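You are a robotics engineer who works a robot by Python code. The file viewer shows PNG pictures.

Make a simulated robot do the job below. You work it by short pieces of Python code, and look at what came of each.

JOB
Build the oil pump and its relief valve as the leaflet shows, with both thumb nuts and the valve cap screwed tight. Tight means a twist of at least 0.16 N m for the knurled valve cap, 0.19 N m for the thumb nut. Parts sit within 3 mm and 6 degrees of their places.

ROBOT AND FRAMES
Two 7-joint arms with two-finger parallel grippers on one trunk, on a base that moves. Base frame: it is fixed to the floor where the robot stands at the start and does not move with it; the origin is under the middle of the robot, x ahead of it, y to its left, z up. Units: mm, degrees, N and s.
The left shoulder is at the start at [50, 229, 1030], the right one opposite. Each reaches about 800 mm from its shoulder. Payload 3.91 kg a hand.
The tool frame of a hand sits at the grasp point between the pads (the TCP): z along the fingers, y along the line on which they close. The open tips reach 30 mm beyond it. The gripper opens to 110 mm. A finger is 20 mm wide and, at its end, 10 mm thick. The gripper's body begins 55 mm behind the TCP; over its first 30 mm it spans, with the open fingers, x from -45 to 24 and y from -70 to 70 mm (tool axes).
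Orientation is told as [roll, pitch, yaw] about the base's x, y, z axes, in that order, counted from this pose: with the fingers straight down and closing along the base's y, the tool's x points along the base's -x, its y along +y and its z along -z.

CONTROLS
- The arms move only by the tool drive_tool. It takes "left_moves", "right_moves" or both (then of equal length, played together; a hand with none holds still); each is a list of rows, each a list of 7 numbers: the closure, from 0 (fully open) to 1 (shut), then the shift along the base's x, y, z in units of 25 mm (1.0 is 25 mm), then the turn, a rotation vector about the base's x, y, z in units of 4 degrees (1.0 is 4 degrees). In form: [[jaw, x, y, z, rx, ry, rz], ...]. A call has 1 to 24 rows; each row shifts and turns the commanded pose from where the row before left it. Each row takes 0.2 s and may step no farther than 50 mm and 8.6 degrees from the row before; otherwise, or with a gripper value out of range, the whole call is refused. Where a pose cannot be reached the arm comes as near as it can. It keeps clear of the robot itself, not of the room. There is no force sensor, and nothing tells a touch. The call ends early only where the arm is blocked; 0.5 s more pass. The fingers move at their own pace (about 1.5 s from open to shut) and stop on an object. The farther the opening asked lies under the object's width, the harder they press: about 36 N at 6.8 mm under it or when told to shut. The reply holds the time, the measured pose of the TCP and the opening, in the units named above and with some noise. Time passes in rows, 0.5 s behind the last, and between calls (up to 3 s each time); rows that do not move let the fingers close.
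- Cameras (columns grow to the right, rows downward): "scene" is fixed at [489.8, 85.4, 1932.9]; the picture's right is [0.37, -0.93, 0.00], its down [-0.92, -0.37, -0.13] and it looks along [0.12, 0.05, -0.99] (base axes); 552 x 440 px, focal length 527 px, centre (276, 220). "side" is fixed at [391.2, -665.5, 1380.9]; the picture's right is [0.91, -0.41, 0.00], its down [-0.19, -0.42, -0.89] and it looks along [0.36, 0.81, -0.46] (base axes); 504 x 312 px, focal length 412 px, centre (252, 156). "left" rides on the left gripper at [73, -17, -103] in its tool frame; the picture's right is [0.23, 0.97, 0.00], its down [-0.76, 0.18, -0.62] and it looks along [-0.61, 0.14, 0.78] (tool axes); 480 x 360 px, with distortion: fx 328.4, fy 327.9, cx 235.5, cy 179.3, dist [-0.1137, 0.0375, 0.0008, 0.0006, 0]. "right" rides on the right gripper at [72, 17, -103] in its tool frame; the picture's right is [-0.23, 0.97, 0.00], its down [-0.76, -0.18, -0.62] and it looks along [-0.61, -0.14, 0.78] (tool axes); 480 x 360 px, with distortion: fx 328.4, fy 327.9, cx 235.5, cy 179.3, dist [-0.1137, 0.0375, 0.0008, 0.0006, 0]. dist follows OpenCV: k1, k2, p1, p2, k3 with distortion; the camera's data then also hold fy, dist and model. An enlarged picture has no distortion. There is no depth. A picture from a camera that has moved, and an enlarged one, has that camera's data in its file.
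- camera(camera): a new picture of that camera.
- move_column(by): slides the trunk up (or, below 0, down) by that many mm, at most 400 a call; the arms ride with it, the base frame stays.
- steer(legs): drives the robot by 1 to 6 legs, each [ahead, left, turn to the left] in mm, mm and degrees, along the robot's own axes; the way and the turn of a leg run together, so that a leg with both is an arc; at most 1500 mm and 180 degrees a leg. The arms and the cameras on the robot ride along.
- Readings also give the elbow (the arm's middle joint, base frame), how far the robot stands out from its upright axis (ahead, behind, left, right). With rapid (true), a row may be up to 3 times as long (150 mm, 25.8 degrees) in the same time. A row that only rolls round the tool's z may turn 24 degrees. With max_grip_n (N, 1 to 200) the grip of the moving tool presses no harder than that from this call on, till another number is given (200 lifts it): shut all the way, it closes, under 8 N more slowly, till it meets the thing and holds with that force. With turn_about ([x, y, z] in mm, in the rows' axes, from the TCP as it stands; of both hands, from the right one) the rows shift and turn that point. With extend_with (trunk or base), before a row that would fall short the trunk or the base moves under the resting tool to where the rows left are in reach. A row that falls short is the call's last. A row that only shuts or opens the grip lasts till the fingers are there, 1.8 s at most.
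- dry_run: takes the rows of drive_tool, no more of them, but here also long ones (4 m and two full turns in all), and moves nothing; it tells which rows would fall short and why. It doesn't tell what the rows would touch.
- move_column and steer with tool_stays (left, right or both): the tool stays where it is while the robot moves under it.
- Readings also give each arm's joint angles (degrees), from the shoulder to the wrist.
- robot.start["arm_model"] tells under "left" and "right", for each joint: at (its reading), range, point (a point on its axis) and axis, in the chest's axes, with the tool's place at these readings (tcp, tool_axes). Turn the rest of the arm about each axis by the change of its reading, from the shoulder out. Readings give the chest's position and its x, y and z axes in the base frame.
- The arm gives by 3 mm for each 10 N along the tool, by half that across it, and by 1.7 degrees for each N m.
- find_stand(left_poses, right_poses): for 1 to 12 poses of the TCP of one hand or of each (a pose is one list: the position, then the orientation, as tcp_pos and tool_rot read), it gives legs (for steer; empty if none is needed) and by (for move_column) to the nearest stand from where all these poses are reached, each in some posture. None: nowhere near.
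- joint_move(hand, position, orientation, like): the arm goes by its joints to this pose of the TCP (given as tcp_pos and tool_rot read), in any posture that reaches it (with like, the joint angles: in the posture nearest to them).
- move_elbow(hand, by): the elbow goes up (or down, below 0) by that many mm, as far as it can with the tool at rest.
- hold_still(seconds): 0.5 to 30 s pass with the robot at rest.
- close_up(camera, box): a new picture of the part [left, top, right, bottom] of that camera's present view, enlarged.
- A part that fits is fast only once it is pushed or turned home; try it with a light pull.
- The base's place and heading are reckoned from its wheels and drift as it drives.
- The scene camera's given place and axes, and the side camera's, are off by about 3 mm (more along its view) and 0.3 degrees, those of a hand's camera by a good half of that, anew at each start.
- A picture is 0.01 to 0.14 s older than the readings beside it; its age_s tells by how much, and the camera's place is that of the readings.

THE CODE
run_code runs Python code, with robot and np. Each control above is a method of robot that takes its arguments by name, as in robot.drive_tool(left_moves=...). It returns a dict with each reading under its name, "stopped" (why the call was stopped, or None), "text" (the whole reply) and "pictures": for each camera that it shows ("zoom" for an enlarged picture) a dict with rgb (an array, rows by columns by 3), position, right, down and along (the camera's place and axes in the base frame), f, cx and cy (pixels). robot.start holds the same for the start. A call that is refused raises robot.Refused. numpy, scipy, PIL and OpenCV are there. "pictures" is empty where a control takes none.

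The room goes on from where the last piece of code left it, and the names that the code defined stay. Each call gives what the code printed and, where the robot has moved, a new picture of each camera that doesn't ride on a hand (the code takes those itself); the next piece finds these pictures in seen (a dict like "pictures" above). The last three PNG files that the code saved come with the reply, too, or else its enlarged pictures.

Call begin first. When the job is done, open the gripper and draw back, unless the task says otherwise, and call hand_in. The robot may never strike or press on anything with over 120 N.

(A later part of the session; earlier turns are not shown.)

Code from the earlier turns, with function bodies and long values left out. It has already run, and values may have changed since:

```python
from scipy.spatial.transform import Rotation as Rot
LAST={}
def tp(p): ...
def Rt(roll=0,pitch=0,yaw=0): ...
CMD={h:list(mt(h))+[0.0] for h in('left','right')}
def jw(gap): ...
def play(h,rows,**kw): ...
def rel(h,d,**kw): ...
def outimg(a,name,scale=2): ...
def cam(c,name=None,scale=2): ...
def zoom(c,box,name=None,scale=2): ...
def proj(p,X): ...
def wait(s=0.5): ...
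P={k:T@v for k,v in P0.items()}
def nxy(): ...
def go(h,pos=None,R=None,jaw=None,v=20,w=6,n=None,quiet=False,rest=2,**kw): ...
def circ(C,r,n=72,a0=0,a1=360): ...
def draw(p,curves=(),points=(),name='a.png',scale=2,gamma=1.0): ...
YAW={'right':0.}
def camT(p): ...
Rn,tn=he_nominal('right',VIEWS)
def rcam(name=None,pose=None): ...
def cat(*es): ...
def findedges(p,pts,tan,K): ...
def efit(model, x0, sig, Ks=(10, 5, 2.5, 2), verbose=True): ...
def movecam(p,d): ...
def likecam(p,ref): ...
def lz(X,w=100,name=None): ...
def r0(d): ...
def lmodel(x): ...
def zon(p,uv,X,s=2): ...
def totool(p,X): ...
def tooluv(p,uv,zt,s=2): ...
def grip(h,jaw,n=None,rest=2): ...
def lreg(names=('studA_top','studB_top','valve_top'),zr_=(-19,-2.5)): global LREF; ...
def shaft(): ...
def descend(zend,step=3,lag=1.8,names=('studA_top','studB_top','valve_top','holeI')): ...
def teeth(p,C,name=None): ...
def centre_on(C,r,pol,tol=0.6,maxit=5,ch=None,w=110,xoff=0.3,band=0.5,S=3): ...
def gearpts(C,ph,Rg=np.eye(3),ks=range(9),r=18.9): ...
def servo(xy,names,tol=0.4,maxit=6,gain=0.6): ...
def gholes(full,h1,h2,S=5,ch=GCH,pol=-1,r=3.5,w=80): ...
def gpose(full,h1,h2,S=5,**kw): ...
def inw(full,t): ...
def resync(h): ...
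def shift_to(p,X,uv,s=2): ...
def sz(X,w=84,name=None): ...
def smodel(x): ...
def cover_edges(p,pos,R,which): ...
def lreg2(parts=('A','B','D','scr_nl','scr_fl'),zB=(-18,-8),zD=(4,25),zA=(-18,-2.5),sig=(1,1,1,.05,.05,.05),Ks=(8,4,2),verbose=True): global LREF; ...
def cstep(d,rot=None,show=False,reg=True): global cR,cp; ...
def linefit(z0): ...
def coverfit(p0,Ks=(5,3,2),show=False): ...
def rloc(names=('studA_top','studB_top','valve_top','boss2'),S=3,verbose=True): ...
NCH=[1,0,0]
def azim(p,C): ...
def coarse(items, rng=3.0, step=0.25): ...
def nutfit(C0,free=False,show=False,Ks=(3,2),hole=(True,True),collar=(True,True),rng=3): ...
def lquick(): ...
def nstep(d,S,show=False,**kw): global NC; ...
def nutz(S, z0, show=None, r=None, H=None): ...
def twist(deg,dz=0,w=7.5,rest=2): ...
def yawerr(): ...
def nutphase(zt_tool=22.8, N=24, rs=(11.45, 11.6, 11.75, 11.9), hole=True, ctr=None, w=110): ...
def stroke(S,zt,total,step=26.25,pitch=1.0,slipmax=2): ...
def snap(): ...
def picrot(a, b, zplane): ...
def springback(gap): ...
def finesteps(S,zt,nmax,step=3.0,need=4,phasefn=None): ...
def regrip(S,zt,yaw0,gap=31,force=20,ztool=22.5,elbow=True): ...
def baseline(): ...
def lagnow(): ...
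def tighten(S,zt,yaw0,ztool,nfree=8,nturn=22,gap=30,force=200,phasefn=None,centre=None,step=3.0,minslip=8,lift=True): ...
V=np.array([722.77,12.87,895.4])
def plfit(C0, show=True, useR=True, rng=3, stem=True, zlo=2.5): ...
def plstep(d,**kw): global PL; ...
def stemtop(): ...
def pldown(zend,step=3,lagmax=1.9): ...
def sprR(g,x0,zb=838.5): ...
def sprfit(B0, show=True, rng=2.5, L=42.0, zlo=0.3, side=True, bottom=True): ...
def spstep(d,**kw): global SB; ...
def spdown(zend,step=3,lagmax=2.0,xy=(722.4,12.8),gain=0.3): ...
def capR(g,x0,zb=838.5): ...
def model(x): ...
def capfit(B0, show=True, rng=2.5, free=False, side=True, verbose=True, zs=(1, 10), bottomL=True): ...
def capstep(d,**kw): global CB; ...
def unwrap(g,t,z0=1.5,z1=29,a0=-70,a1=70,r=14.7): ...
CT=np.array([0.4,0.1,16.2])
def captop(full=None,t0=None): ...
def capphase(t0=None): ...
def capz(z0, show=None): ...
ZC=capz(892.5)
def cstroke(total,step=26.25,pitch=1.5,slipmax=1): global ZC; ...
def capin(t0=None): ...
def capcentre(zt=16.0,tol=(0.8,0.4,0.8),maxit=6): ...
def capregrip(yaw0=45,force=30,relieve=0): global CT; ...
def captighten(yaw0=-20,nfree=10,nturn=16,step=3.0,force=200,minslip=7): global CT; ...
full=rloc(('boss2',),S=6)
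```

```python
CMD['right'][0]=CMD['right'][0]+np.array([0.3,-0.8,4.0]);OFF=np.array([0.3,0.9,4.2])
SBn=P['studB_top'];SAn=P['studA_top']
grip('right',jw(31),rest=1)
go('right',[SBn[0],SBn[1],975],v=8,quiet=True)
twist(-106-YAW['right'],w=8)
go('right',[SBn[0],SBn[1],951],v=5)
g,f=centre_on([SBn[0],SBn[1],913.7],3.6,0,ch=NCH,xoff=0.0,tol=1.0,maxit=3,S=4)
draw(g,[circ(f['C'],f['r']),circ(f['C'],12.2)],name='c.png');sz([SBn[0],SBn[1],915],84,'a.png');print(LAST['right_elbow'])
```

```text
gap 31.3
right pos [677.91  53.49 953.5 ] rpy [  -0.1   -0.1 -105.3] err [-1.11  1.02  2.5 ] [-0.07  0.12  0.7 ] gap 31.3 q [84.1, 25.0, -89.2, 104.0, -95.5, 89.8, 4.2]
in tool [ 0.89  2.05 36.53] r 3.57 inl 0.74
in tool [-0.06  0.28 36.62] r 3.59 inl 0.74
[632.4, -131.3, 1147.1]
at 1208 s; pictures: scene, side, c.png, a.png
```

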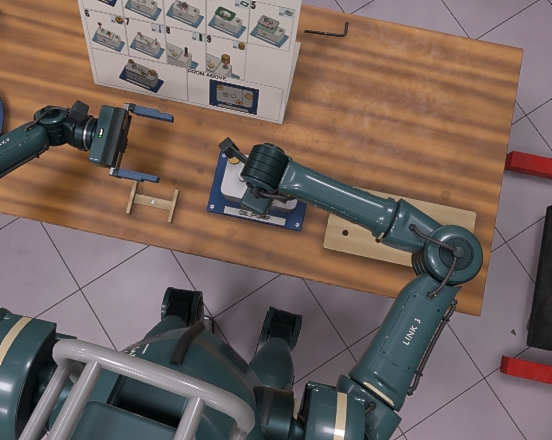

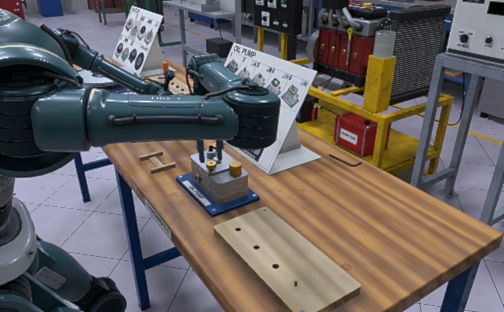

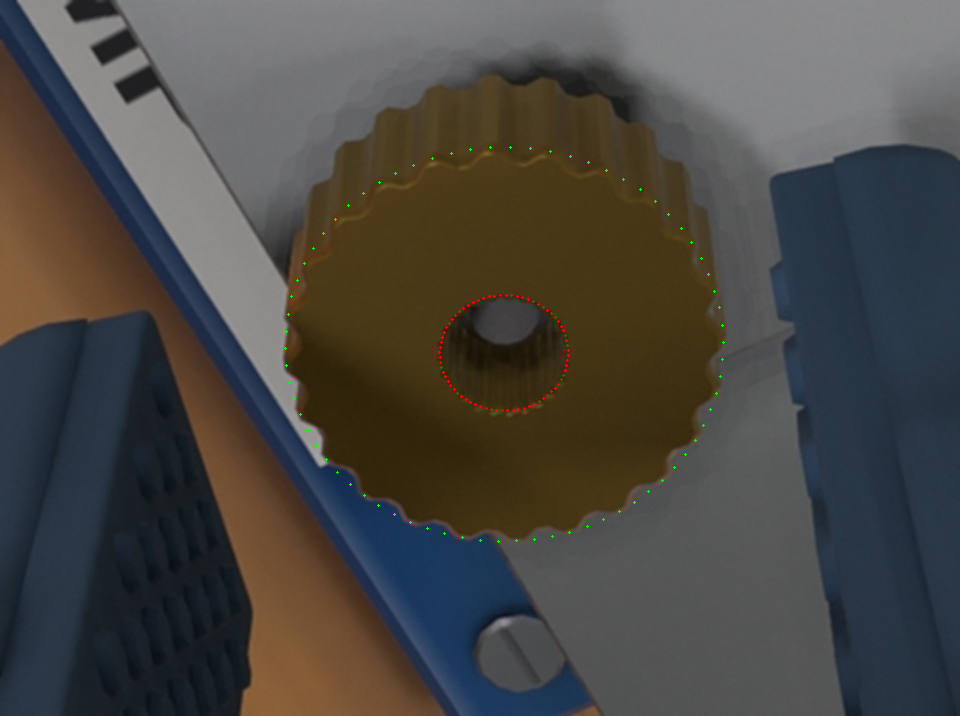

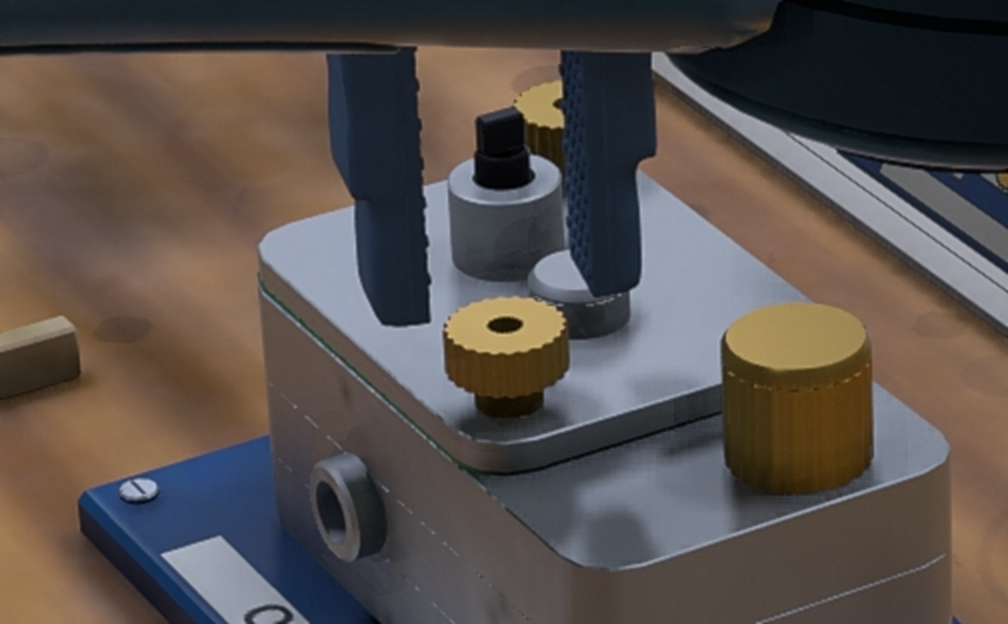

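```python
print(tighten(SBn,913.7,-130,22.5,nfree=8,nturn=10,gap=31,minslip=7,lift=False))
grip('right',jw(31),rest=2);rel('right',[0,0,45],v=5)
sz([SBn[0],SBn[1],915],84,'a.png');
```

```text
Traceback (most recent call last):
  File "code144", line 1, in <module>
    print(tighten(SBn,913.7,-130,22.5,nfree=8,nturn=10,gap=31,minslip=7,lift=False))
          ~~~~~~~^^^^^^^^^^^^^^^^^^^^^^^^^^^^^^^^^^^^^^^^^^^^^^^^^^^^^^^^^^^^^^^^^^
  File "code99", line 10, in tighten
    twist(yaw0+nfree*step-YAW['right'],w=8.4)
    ~~~~~^^^^^^^^^^^^^^^^^^^^^^^^^^^^^^^^^^^^
  File "code82", line 12, in twist
    play('right',[[j,0,0,dz/n/25,0,0,deg/n/4]]*n+zr('right',rest));YAW['right']+=deg
                         ~~^~
ZeroDivisionError: division by zero
at 1208 s; pictures: none, as the robot has not moved
```

```python
print(tighten(SBn,913.7,-133,22.5,nfree=8,nturn=10,gap=31,minslip=7,lift=False))
grip('right',jw(31),rest=2);rel('right',[0,0,45],v=5)
sz([SBn[0],SBn[1],915],84,'a.png');
```

```text
in tool [ 0.6   1.15 37.26] r 3.42 inl 0.61
in tool [-0.63 -0.08 36.35] r 3.49 inl 0.65
in tool [-0.21  0.35 23.3 ] r 3.56 inl 0.81
free lag [0.57 0.6 ] [0.08 0.11] after grip [0.56 0.7 ] gap 23.7
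slip/lag 2.0/0.31 3.9/-0.03 3.4/-0.05 3.1/-0.12 2.4/0.34 2.2/0.51 2.0/0.14 x [-1.11  0.29]
turned 2.1; mean lag of last steps 0.16 deg = 0.09 N m
(np.float64(2.0809384269752114), np.float64(0.09280444166354652))
gap 31.5
right pos [681.6   54.29 985.7 ] rpy [   0.1    0.  -153.6] err [-0.03  1.83  3.7 ] [-0.09 -0.04  0.4 ] gap 31.5 q [85.4, 24.7, -85.3, 103.8, -93.4, 93.8, 52.3]
at 1229 s; pictures: scene, side, b.png, a.png
```

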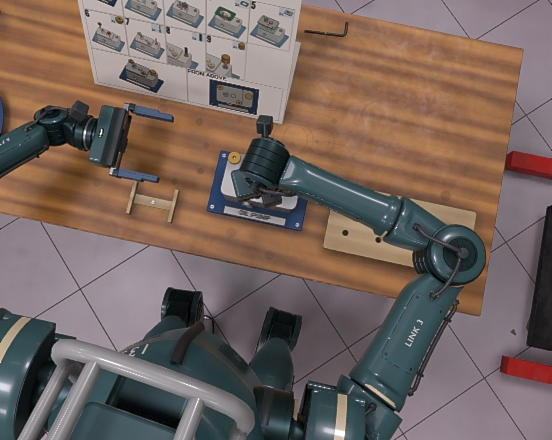

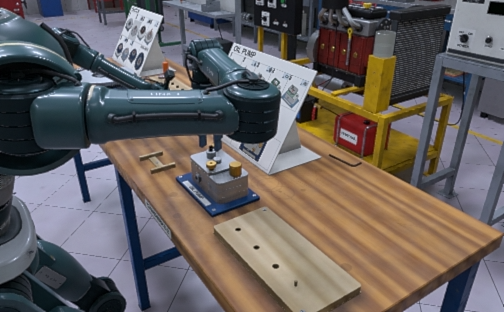

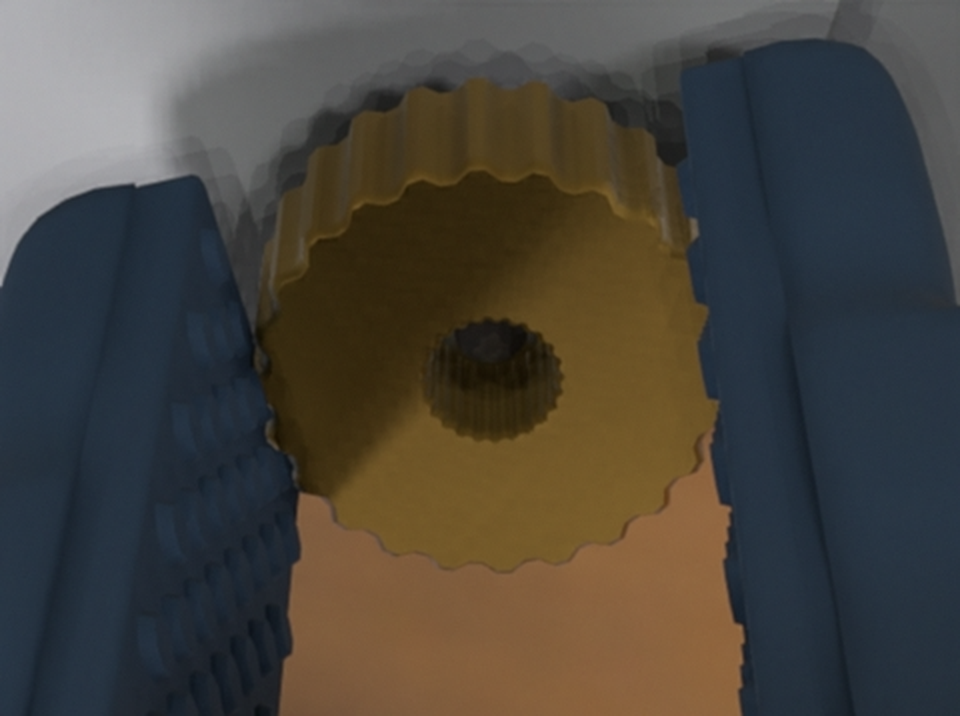

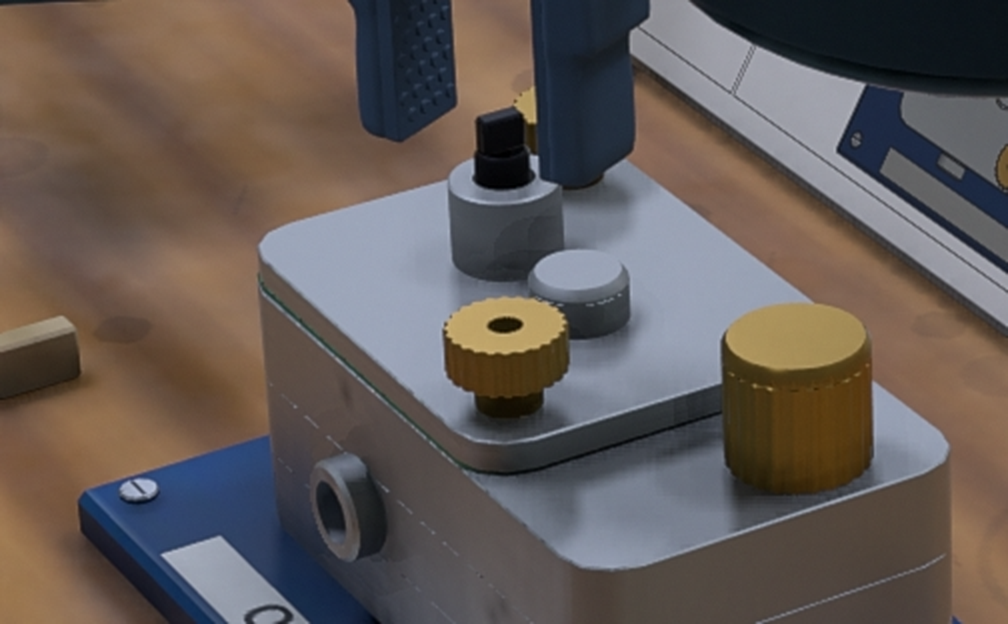

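```python
def lagavg(k=3):
    v=[]
    for i in range(k):
        raw=tp(robot.camera(camera='right')['pictures']['right']);Rr=camT(raw)@Rn.T
        v.append(np.degrees(Rot.from_matrix(Rr@CMD['right'][1].T).as_rotvec())[2])
    return v+[yawerr()[2]]
def sweep(n,step,ph=None):
    L=[];Ph=[]
    for i in range(n):
        twist(-step,0,w=1.5,rest=1);L.append(lagavg())
        if ph: p=ph();Ph.append([p[0],*p[2][:2],LAST['right_finger_gap']])
    return np.array(L),np.array(Ph)
def back(y0):
    twist(y0+6-YAW['right'],w=6);twist(-6,0,w=1.5,rest=1)
def nuttest(S,y0,n=16,step=2.0,ztool=21.5,gap=30):
    zt=913.7
    go('right',[S[0],S[1],965],v=6,quiet=True);back(y0)
    go('right',[S[0],S[1],951],v=5,quiet=True)
    centre_on([S[0],S[1],zt],3.6,0,ch=NCH,xoff=0.0,tol=1.0,maxit=3,S=4)
    go('right',[CMD['right'][0][0],CMD['right'][0][1],zt+ztool+0.5],v=3,quiet=True)
    centre_on([S[0],S[1],zt],3.6,0,ch=NCH,xoff=0.0,tol=0.5,maxit=4)
    F1,P1=sweep(n,step,nutphase);back(y0)
    centre_on([S[0],S[1],zt],3.6,0,ch=NCH,xoff=0.0,tol=0.45,maxit=5)
    play('right',[[1.0,0,0,0,0,0,0]]*8,max_grip_n=200)
    G,PG=sweep(n,step,nutphase);gl=nutphase()[3]
    grip('right',jw(gap),rest=2);back(y0)
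    F2,P2=sweep(n,step,nutphase)
    np.set_printoptions(linewidth=200)
    print('free1',F1.mean(1));print('grip ',G.mean(1));print('free2',F2.mean(1));print('noise per reading',G.std(1).mean())
    base=(F1.mean(1)+F2.mean(1))/2;print('N m  ',(G.mean(1)-base)/1.7)
    w=lambda d:(d+3.75)%7.5-3.75
    print('phase grip-free1',w(PG[:,0]-P1[:,0]));print('phase free2-free1',w(P2[:,0]-P1[:,0]),'mean %.2f'%w(P2[:,0]-P1[:,0]).mean())
    print('x',PG[:,1],'gap',PG[:,3]);print('mean %.2f N m'%((G.mean(1)-base)[1:].mean()/1.7))
    outimg(gl['rgb'],'b.png');return F1,G,F2,P1,PG,P2
RB=nuttest(SBn,-127)
sz([SBn[0],SBn[1],915],84,'a.png');
```

```text
in tool [ 0.89  2.29 37.49] r 3.58 inl 0.54
in tool [ 0.12  0.87 37.93] r 3.44 inl 0.64
in tool [ 0.64 -0.04 21.73] r 3.48 inl 0.58
in tool [ 0.06 -0.11 21.59] r 3.44 inl 0.64
gap 30.5
free1 [0.46 0.52 0.63 0.58 0.66 0.56 0.65 0.57 0.58 0.57 0.59 0.29 0.54 0.53 0.49 0.61]
grip  [0.93 1.14 1.12 1.14 1.04 0.98 0.73 0.69 0.9  0.61 0.6  0.55 0.7  0.78 0.97 0.73]
free2 [0.63 0.42 0.58 0.69 0.51 0.71 0.62 0.75 0.57 0.62 0.46 0.59 0.67 0.59 0.71 0.63]
noise per reading 0.049165025723365605
N m   [0.23 0.4  0.3  0.3  0.27 0.2  0.06 0.02 0.19 0.01 0.04 0.06 0.06 0.13 0.22 0.06]
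phase grip-free1 [ 1.47  2.3   2.98 -3.58 -3.62 -2.75 -2.5  -2.25 -2.05 -1.91 -2.06 -1.41 -1.16 -1.22 -0.57 -0.06]
phase free2-free1 [-0.48 -0.57  0.31  0.08 -0.85 -0.04 -0.19 -0.25 -0.37 -0.42 -0.23  0.11  0.24  0.05 -0.03 -0.06] mean -0.17
x [-0.47 -0.56 -0.32 -0.36 -0.55 -0.77 -0.77 -0.45 -0.15  0.15 -0.18 -0.57 -0.65 -0.68 -0.73 -0.7 ] gap [23.7 23.7 23.8 23.9 23.9 23.9 23.9 23.9 23.9 23.6 23.1 23.4 23.4 23.3 23.3 23.3]
mean 0.15 N m
at 1281 s; pictures: scene, side, b.png, a.png
```

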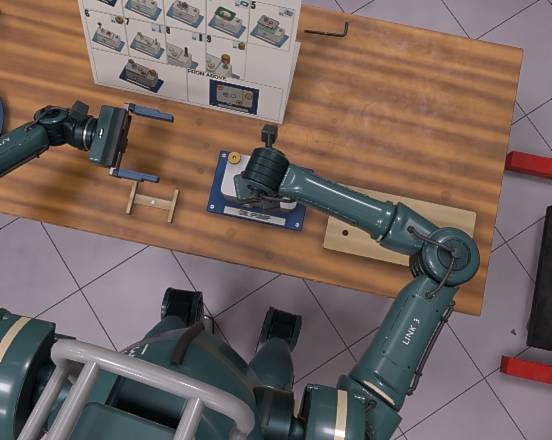

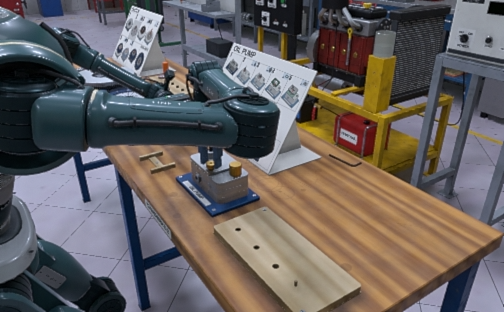

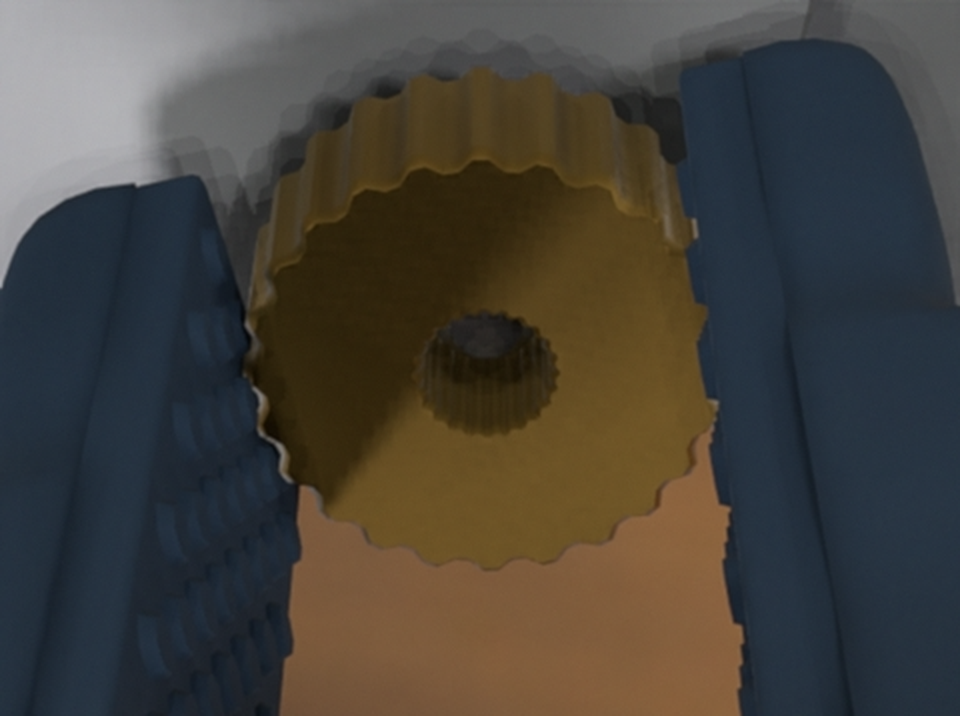

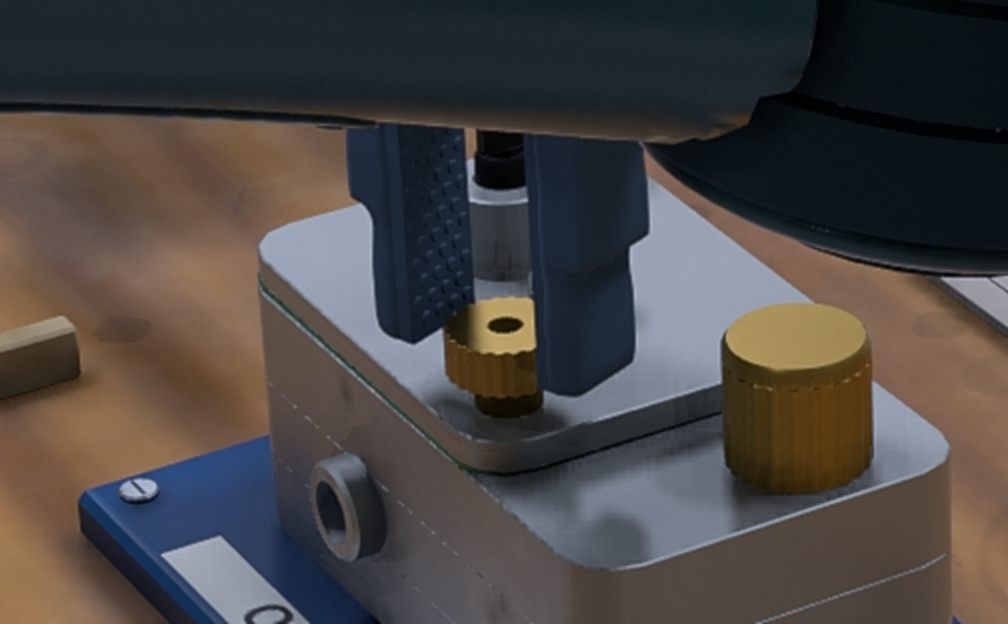

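```python
rel('right',[0,0,45],v=5,quiet=True)
rel('left',[-25,0,70],v=10)
go('right',[SAn[0],SAn[1],CMD['right'][0][2]],v=8,quiet=True)
print(LAST['right_elbow'],CMD['right'][0],YAW)
RA=nuttest(SAn,-127)
sz([SAn[0],SAn[1],915],84,'a.png');
```

```text
code21:5: UserWarning: Gimbal lock detected. Setting third angle to zero since it is not possible to uniquely determine all angles.
  if not quiet: stat(h)
left pos [ 697.36  290.77 1026.2 ] rpy [-89.9  90.    0. ] err [-0.56  1.21 -0.1 ] [-0.1  0.   0. ] gap 110.1 q [80.3, 66.3, -105.7, 96.6, 7.1, 60.6, -117.6]
[638.0, -36.8, 1161.6] [740.12 134.1  980.7 ] {'right': -159.0}
in tool [ 0.85  1.65 36.54] r 3.61 inl 1.00
in tool [-0.02 -0.39 36.58] r 3.61 inl 1.00
in tool [ 0.62  0.04 21.78] r 3.63 inl 0.97
in tool [-0.36  1.64 21.51] r 3.60 inl 0.97
in tool [-0.54  0.19 21.64] r 3.61 inl 1.00
gap 30.5
free1 [0.68 0.65 0.65 0.45 0.62 0.52 0.7  0.32 0.6  0.62 0.61 0.71 0.56 0.68 0.63 0.59]
grip  [1.03 1.34 1.11 0.93 0.98 0.93 0.85 0.83 0.48 1.11 0.95 0.83 0.8  0.73 0.68 0.7 ]
free2 [0.49 0.66 0.6  0.56 0.54 0.72 0.58 0.74 0.72 0.56 0.72 0.68 0.55 0.63 0.69 0.67]
noise per reading 0.04484927474172936
N m   [ 0.26  0.4   0.29  0.25  0.24  0.18  0.12  0.17 -0.11  0.31  0.17  0.08  0.14  0.05  0.01  0.04]
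phase grip-free1 [ 1.27  2.71 -3.28 -2.3  -1.86 -0.92 -0.2   0.66  1.    1.82  2.21  2.05  2.59  2.66  2.53  2.54]
phase free2-free1 [2.32 2.44 2.53 2.67 2.46 2.6  2.64 2.75 2.65 2.58 2.67 2.38 2.5  2.44 2.51 2.67] mean 2.55
x [-1.08 -1.   -0.9  -0.71 -0.44 -0.3  -0.36 -0.21  0.11  0.01 -0.1  -0.46 -0.79 -1.14 -1.56 -1.34] gap [23.5 23.5 23.5 23.4 23.4 23.6 23.6 23.8 23.8 23.8 23.8 23.8 23.8 23.9 23.6 23.4]
mean 0.16 N m
at 1342 s; pictures: scene, side, b.png, a.png
```

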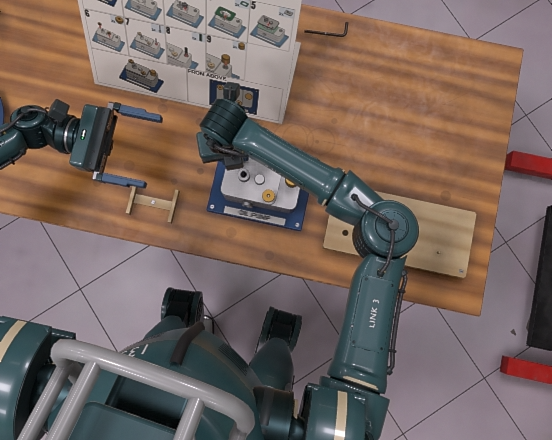

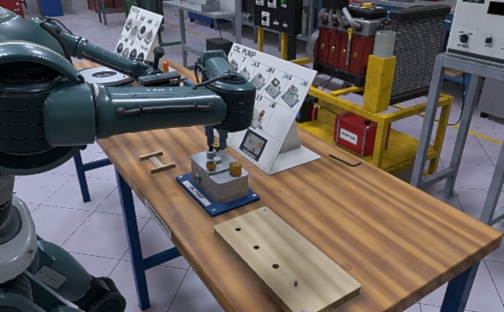

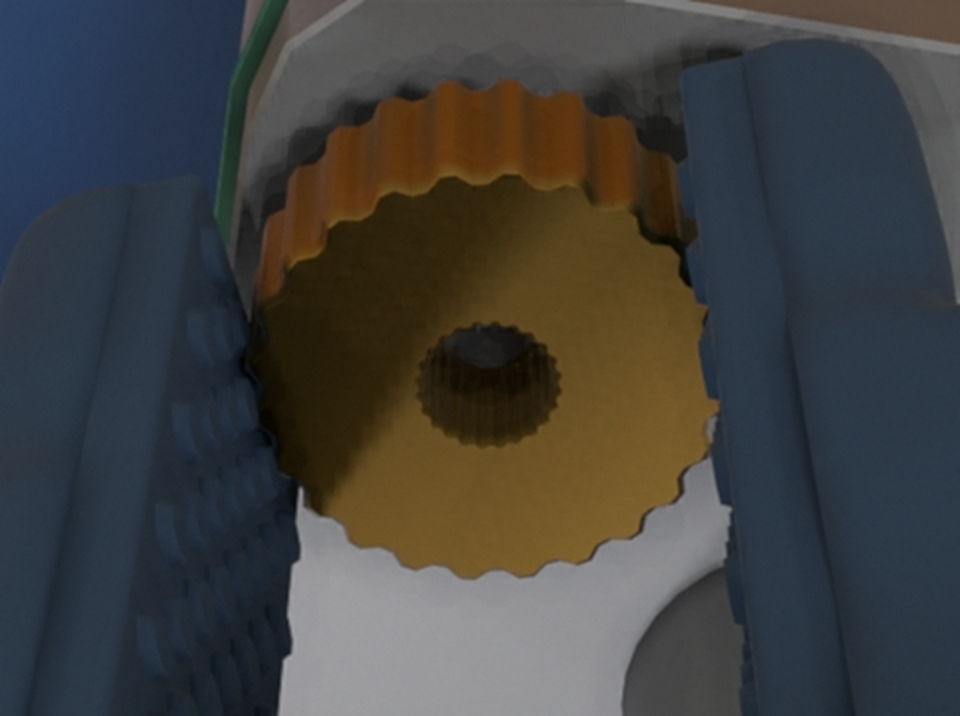

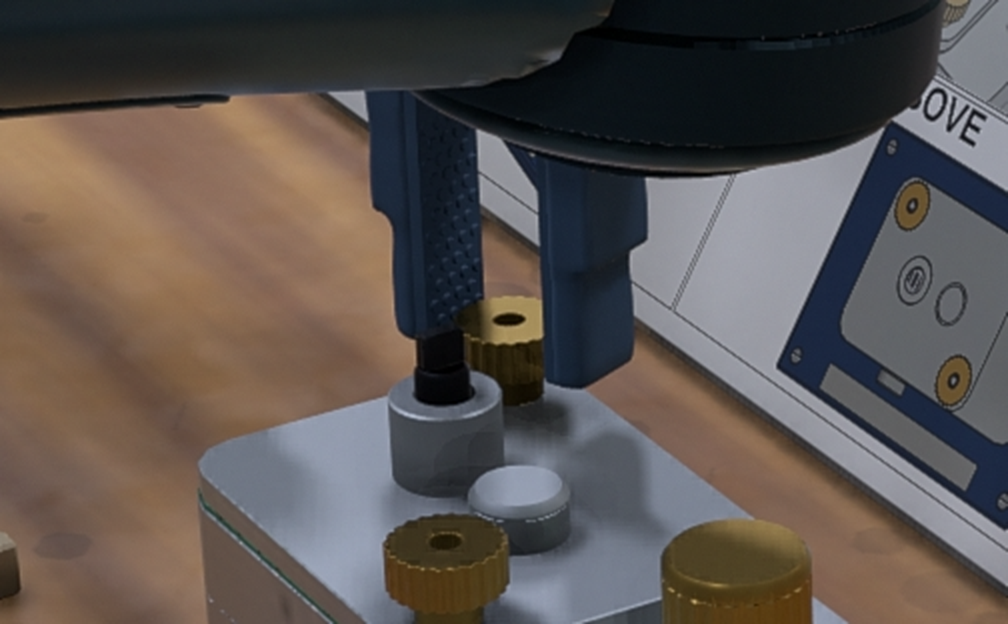

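```python
def phfree(k=2):
    c=np.mean([np.exp(2j*np.pi*nutphase()[0]/7.5) for i in range(k)]);return np.angle(c)/2/np.pi*7.5
def snug(S,y0,n=5,step=2.0,gap=30):
    zt=913.7
    twist(y0+4-YAW['right'],w=6);twist(-4,0,w=1.5,rest=1)
    centre_on([S[0],S[1],zt],3.6,0,ch=NCH,xoff=0.0,tol=0.5,maxit=4)
    b=[np.mean(lagavg(1))];p0=phfree()
    play('right',[[1.0,0,0,0,0,0,0]]*8,max_grip_n=200)
    G,PG=sweep(n,step,nutphase)
    grip('right',jw(gap),rest=2);b.append(np.mean(lagavg(1)));p1=phfree()
    ph=np.r_[p0,PG[:,0]];sl=(ph[:-1]-ph[1:]+2.25)%7.5-2.25;adv0=(step-sl).sum()
    adv=adv0+((p1-PG[-1,0]+3.75)%7.5-3.75)
    print('y0 %.1f'%y0,'N m',(G.mean(1)-0.6)/1.7,'free',np.round(b,2),'turn per step',step-sl,'advance %.1f'%adv,'gap',PG[:,3])
    return adv,(G.mean(1)-0.6)/1.7
y=-137.0;LOGA=[]
for k in range(4):
    adv,tq=snug(SAn,y);LOGA.append((adv,tq));y-=adv
    if adv<0.7: break
print(y)
```

```text
in tool [ 0.26 -0.4  21.95] r 3.62 inl 1.00
gap 30.5
y0 -137.0 N m [0.25 0.45 0.34 0.42 0.37] free [0.5  0.39] turn per step [1.08 1.83 1.72 1.88 1.9 ] advance 7.9 gap [23.3 23.3 23.3 23.3 23.3]
in tool [-0.06 -0.16 20.79] r 3.59 inl 0.99
gap 29.6
y0 -144.9 N m [0.04 0.28 0.49 0.24 0.26] free [0.59 0.35] turn per step [1.35 1.19 1.38 0.34 1.03] advance 4.7 gap [23.4 23.4 23.4 23.5 23.5]
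in tool [-0.16 -0.28 21.73] r 3.59 inl 0.99
gap 29.3
y0 -149.6 N m [0.39 0.33 0.35 0.2  0.38] free [0.51 0.59] turn per step [1.47 1.06 1.13 0.62 1.02] advance 4.8 gap [23.5 23.5 23.5 23.5 23.5]
in tool [ 0.21  0.1  21.69] r 3.60 inl 0.97
gap 30.6
y0 -154.4 N m [0.34 0.41 0.32 0.37 0.36] free [0.51 0.42] turn per step [1.54 1.04 0.95 1.12 0.88] advance 5.0 gap [23.5 23.5 23.5 23.5 23.5]
-159.44805986782526
at 1378 s; pictures: scene, side, 4633_zoom.png, 4638_zoom.png, 4640_zoom.png
```

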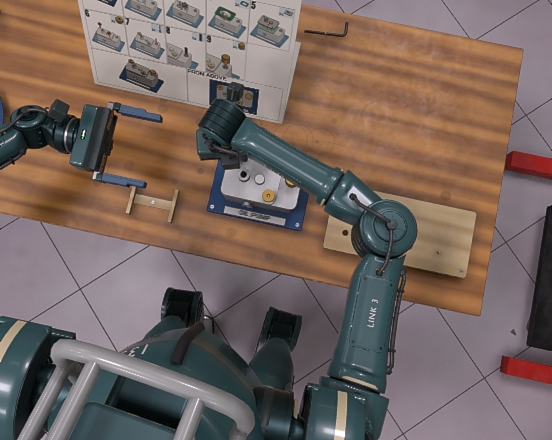

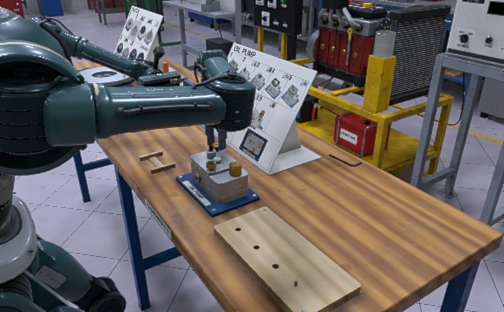

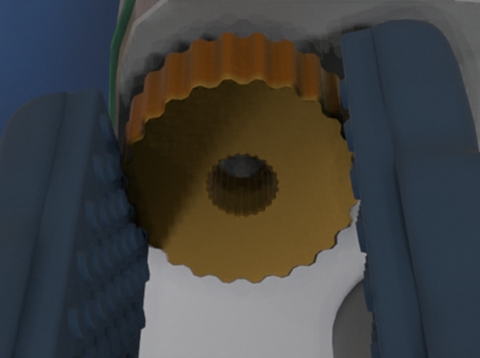

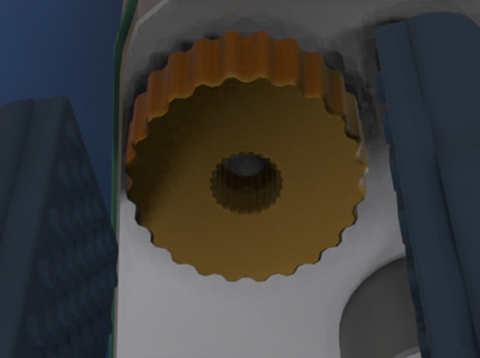

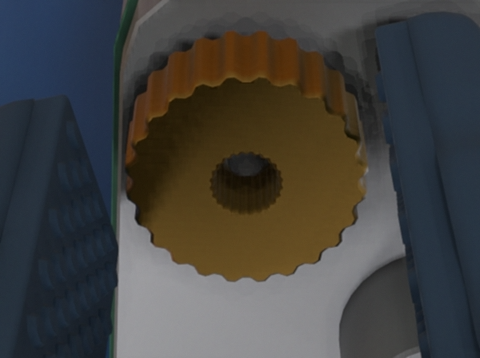

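```python
rel('right',[0,0,45],v=5,quiet=True)
go('right',[SBn[0],SBn[1],CMD['right'][0][2]],v=8,quiet=True)
back(-124.3)
go('right',[SBn[0],SBn[1],951],v=5,quiet=True)
centre_on([SBn[0],SBn[1],913.7],3.6,0,ch=NCH,xoff=0.0,tol=1.0,maxit=3,S=4)
go('right',[CMD['right'][0][0],CMD['right'][0][1],935.7],v=3,quiet=True)
y=-124.3;LOGB=[]
for k in range(4):
    adv,tq=snug(SBn,y);LOGB.append((adv,tq));y-=adv
    if adv<0.7: break
print(y);sz([SBn[0],SBn[1],915],84,'a.png');
```

```text
in tool [ 1.24  2.71 37.44] r 3.51 inl 0.69
in tool [ 0.2   0.57 37.35] r 3.47 inl 0.60
in tool [-0.29  0.32 21.87] r 3.34 inl 0.65
gap 30.5
y0 -124.3 N m [0.19 0.29 0.34 0.41 0.39] free [0.65 0.61] turn per step [ 1.12 -0.17  0.72  1.18  1.1 ] advance 3.6 gap [23.5 23.5 23.5 23.5 23.6]
in tool [ 0.13  1.64 21.24] r 3.43 inl 0.54
in tool [-0.85 -0.72 21.32] r 3.53 inl 0.72
in tool [ 0.75 -0.16 21.87] r 3.52 inl 0.65
gap 30.4
y0 -127.9 N m [0.21 0.37 0.42 0.27 0.51] free [0.52 0.78] turn per step [0.59 0.79 1.24 0.97 0.08] advance 3.1 gap [23.4 23.4 23.4 23.4 23.5]
in tool [ 0.86 -0.01 22.  ] r 3.53 inl 0.68
gap 30.4
y0 -131.0 N m [0.21 0.35 0.36 0.51 0.4 ] free [0.81 0.61] turn per step [0.41 0.72 0.52 0.59 0.44] advance 2.2 gap [23.2 23.2 23.2 23.2 23.3]
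in tool [ 1.05  1.48 21.2 ] r 3.52 inl 0.64
in tool [ 0.51  0.07 21.51] r 3.57 inl 0.79
gap 30.3
y0 -133.2 N m [0.29 0.33 0.38 0.39 0.47] free [0.56 0.55] turn per step [0.6  0.33 0.32 0.39 0.94] advance 1.9 gap [23.6 23.5 23.5 23.5 23.6]
-135.11954364291375
at 1428 s; pictures: scene, side, a.png
```

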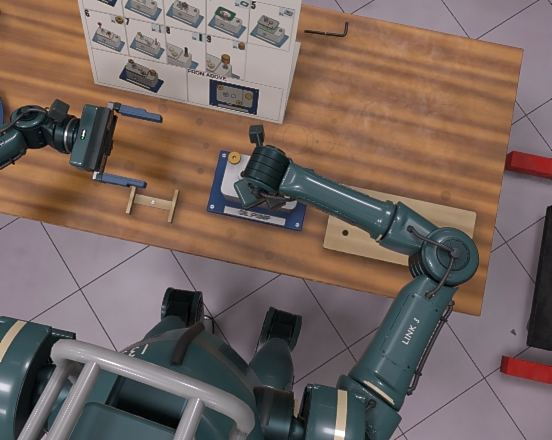

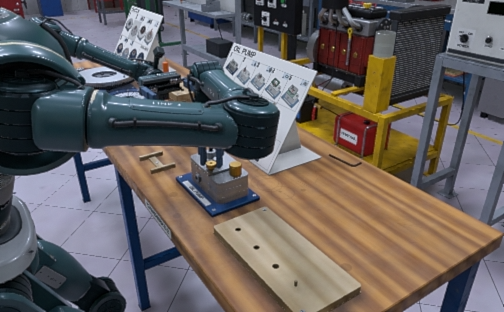

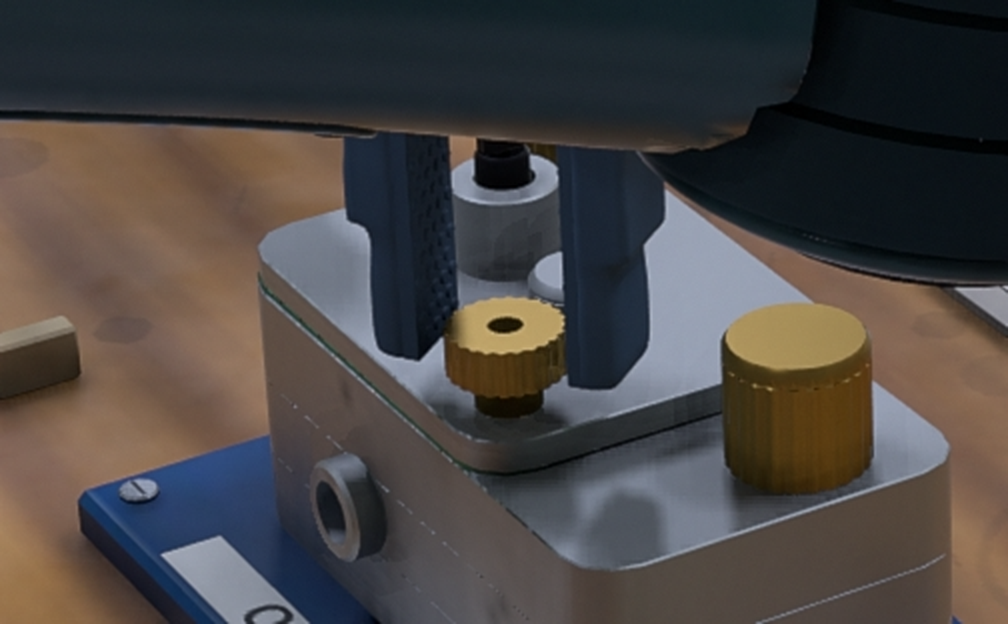

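```python
rel('right',[0,0,90],v=6,quiet=True)
twist(-20-YAW['right'],w=8)
go('right',[600,-170,1050],jaw=0.0,v=15)
rel('left',[-70,10,20],v=10,quiet=True)
wait(2)
print(LAST['right_finger_gap'],LAST['left_finger_gap'])
sc=cam('scene');u=proj(sc,[712,70,890]);zoom('scene',[u[0]-70,u[1]-95,u[0]+70,u[1]+45],'a.png',2)
sz([712,60,880],110,'b.png');rcam('c.png');
```

```text
right pos [ 598.14 -168.71 1053.6 ] rpy [  0.5   0.  -19.2] err [-1.86  1.29  3.6 ] [ 0.47 -0.17  0.8 ] gap 109.6 q [87.0, 71.4, -72.3, 129.8, -81.1, 101.5, -101.8]
109.6 110.1
at 1443 s; pictures: scene, side, a.png, b.png, c.png
```

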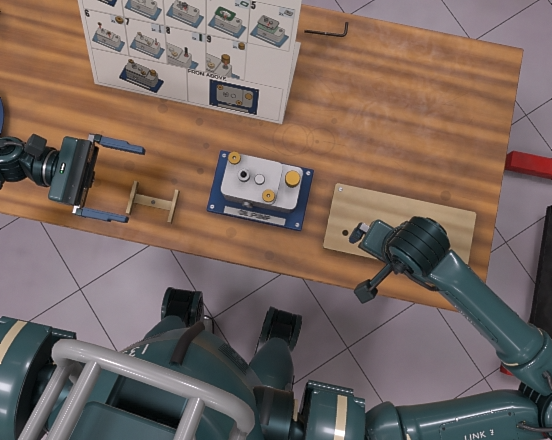

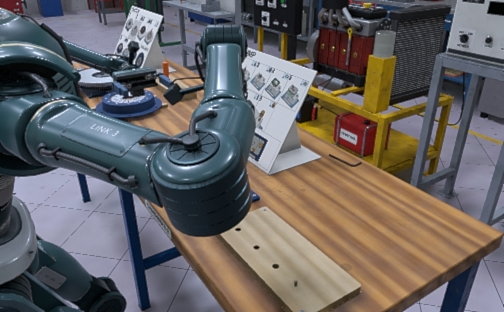

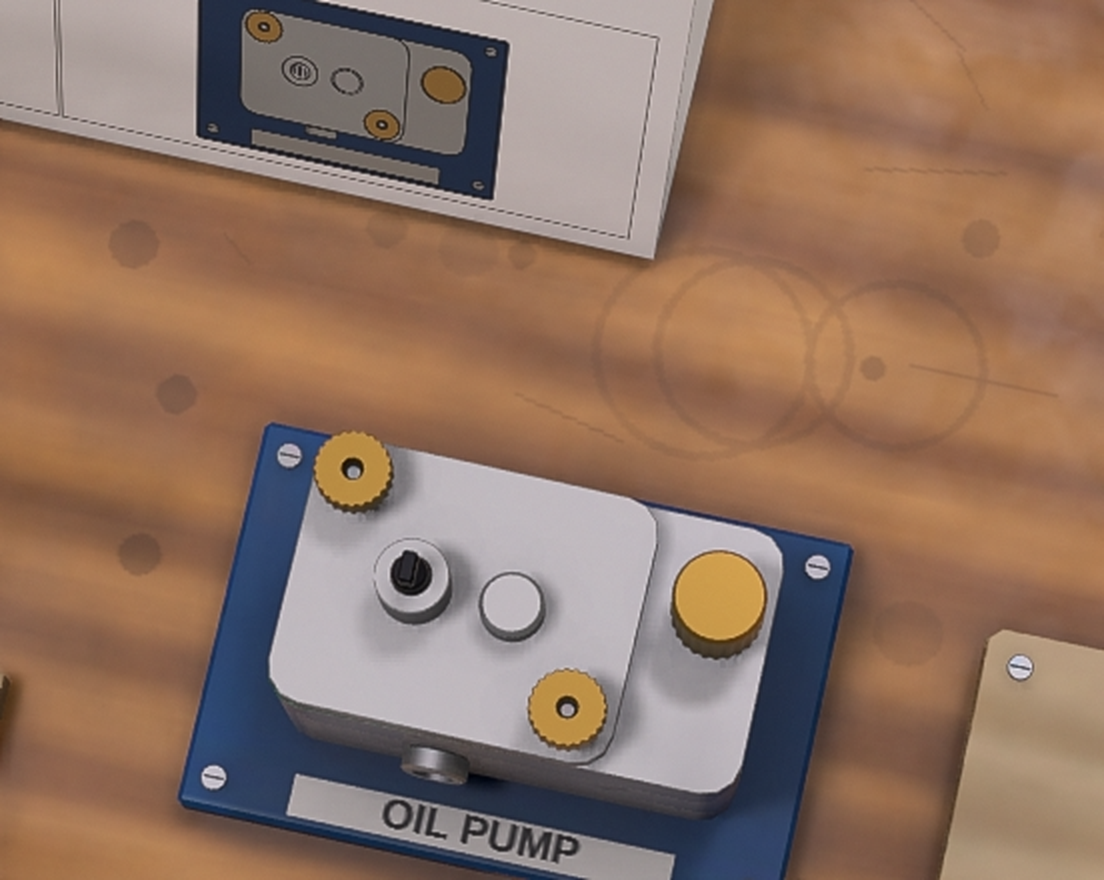

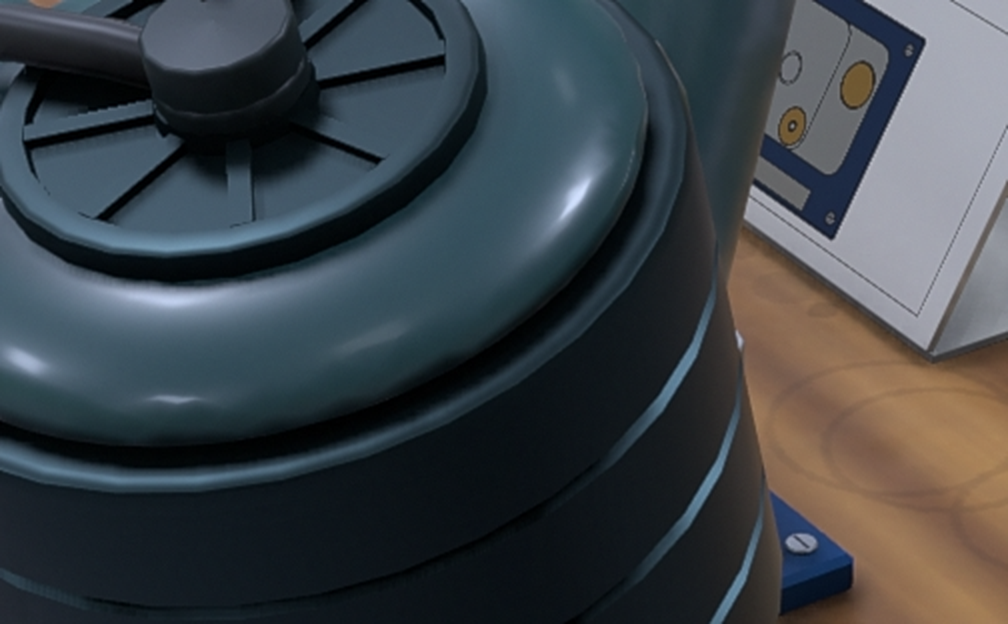

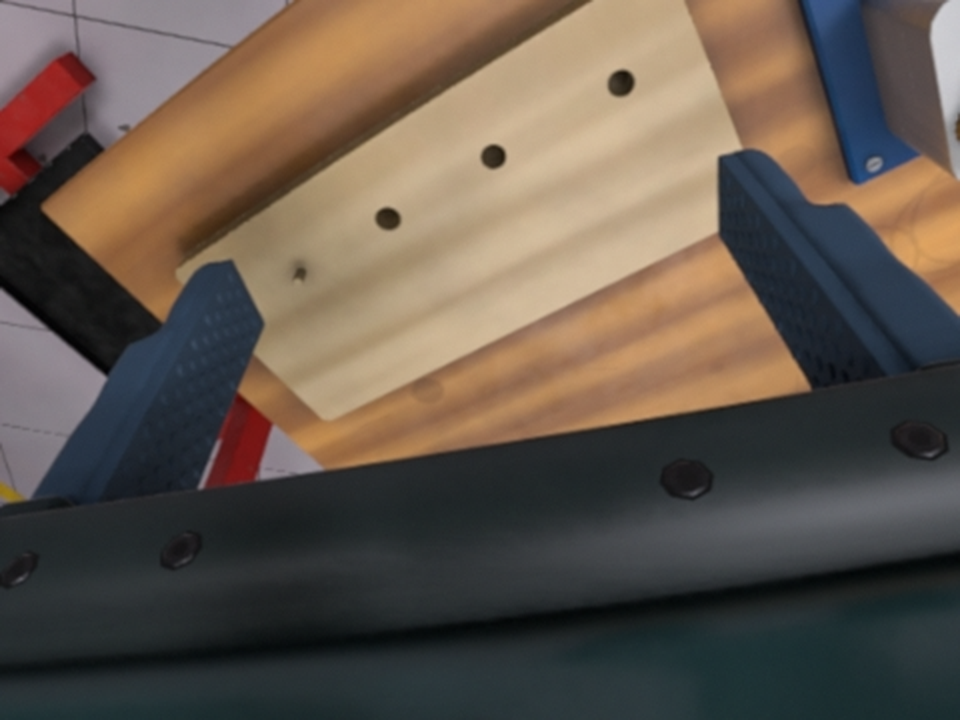

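Request:
hand_in()

```text
Handed in.
```

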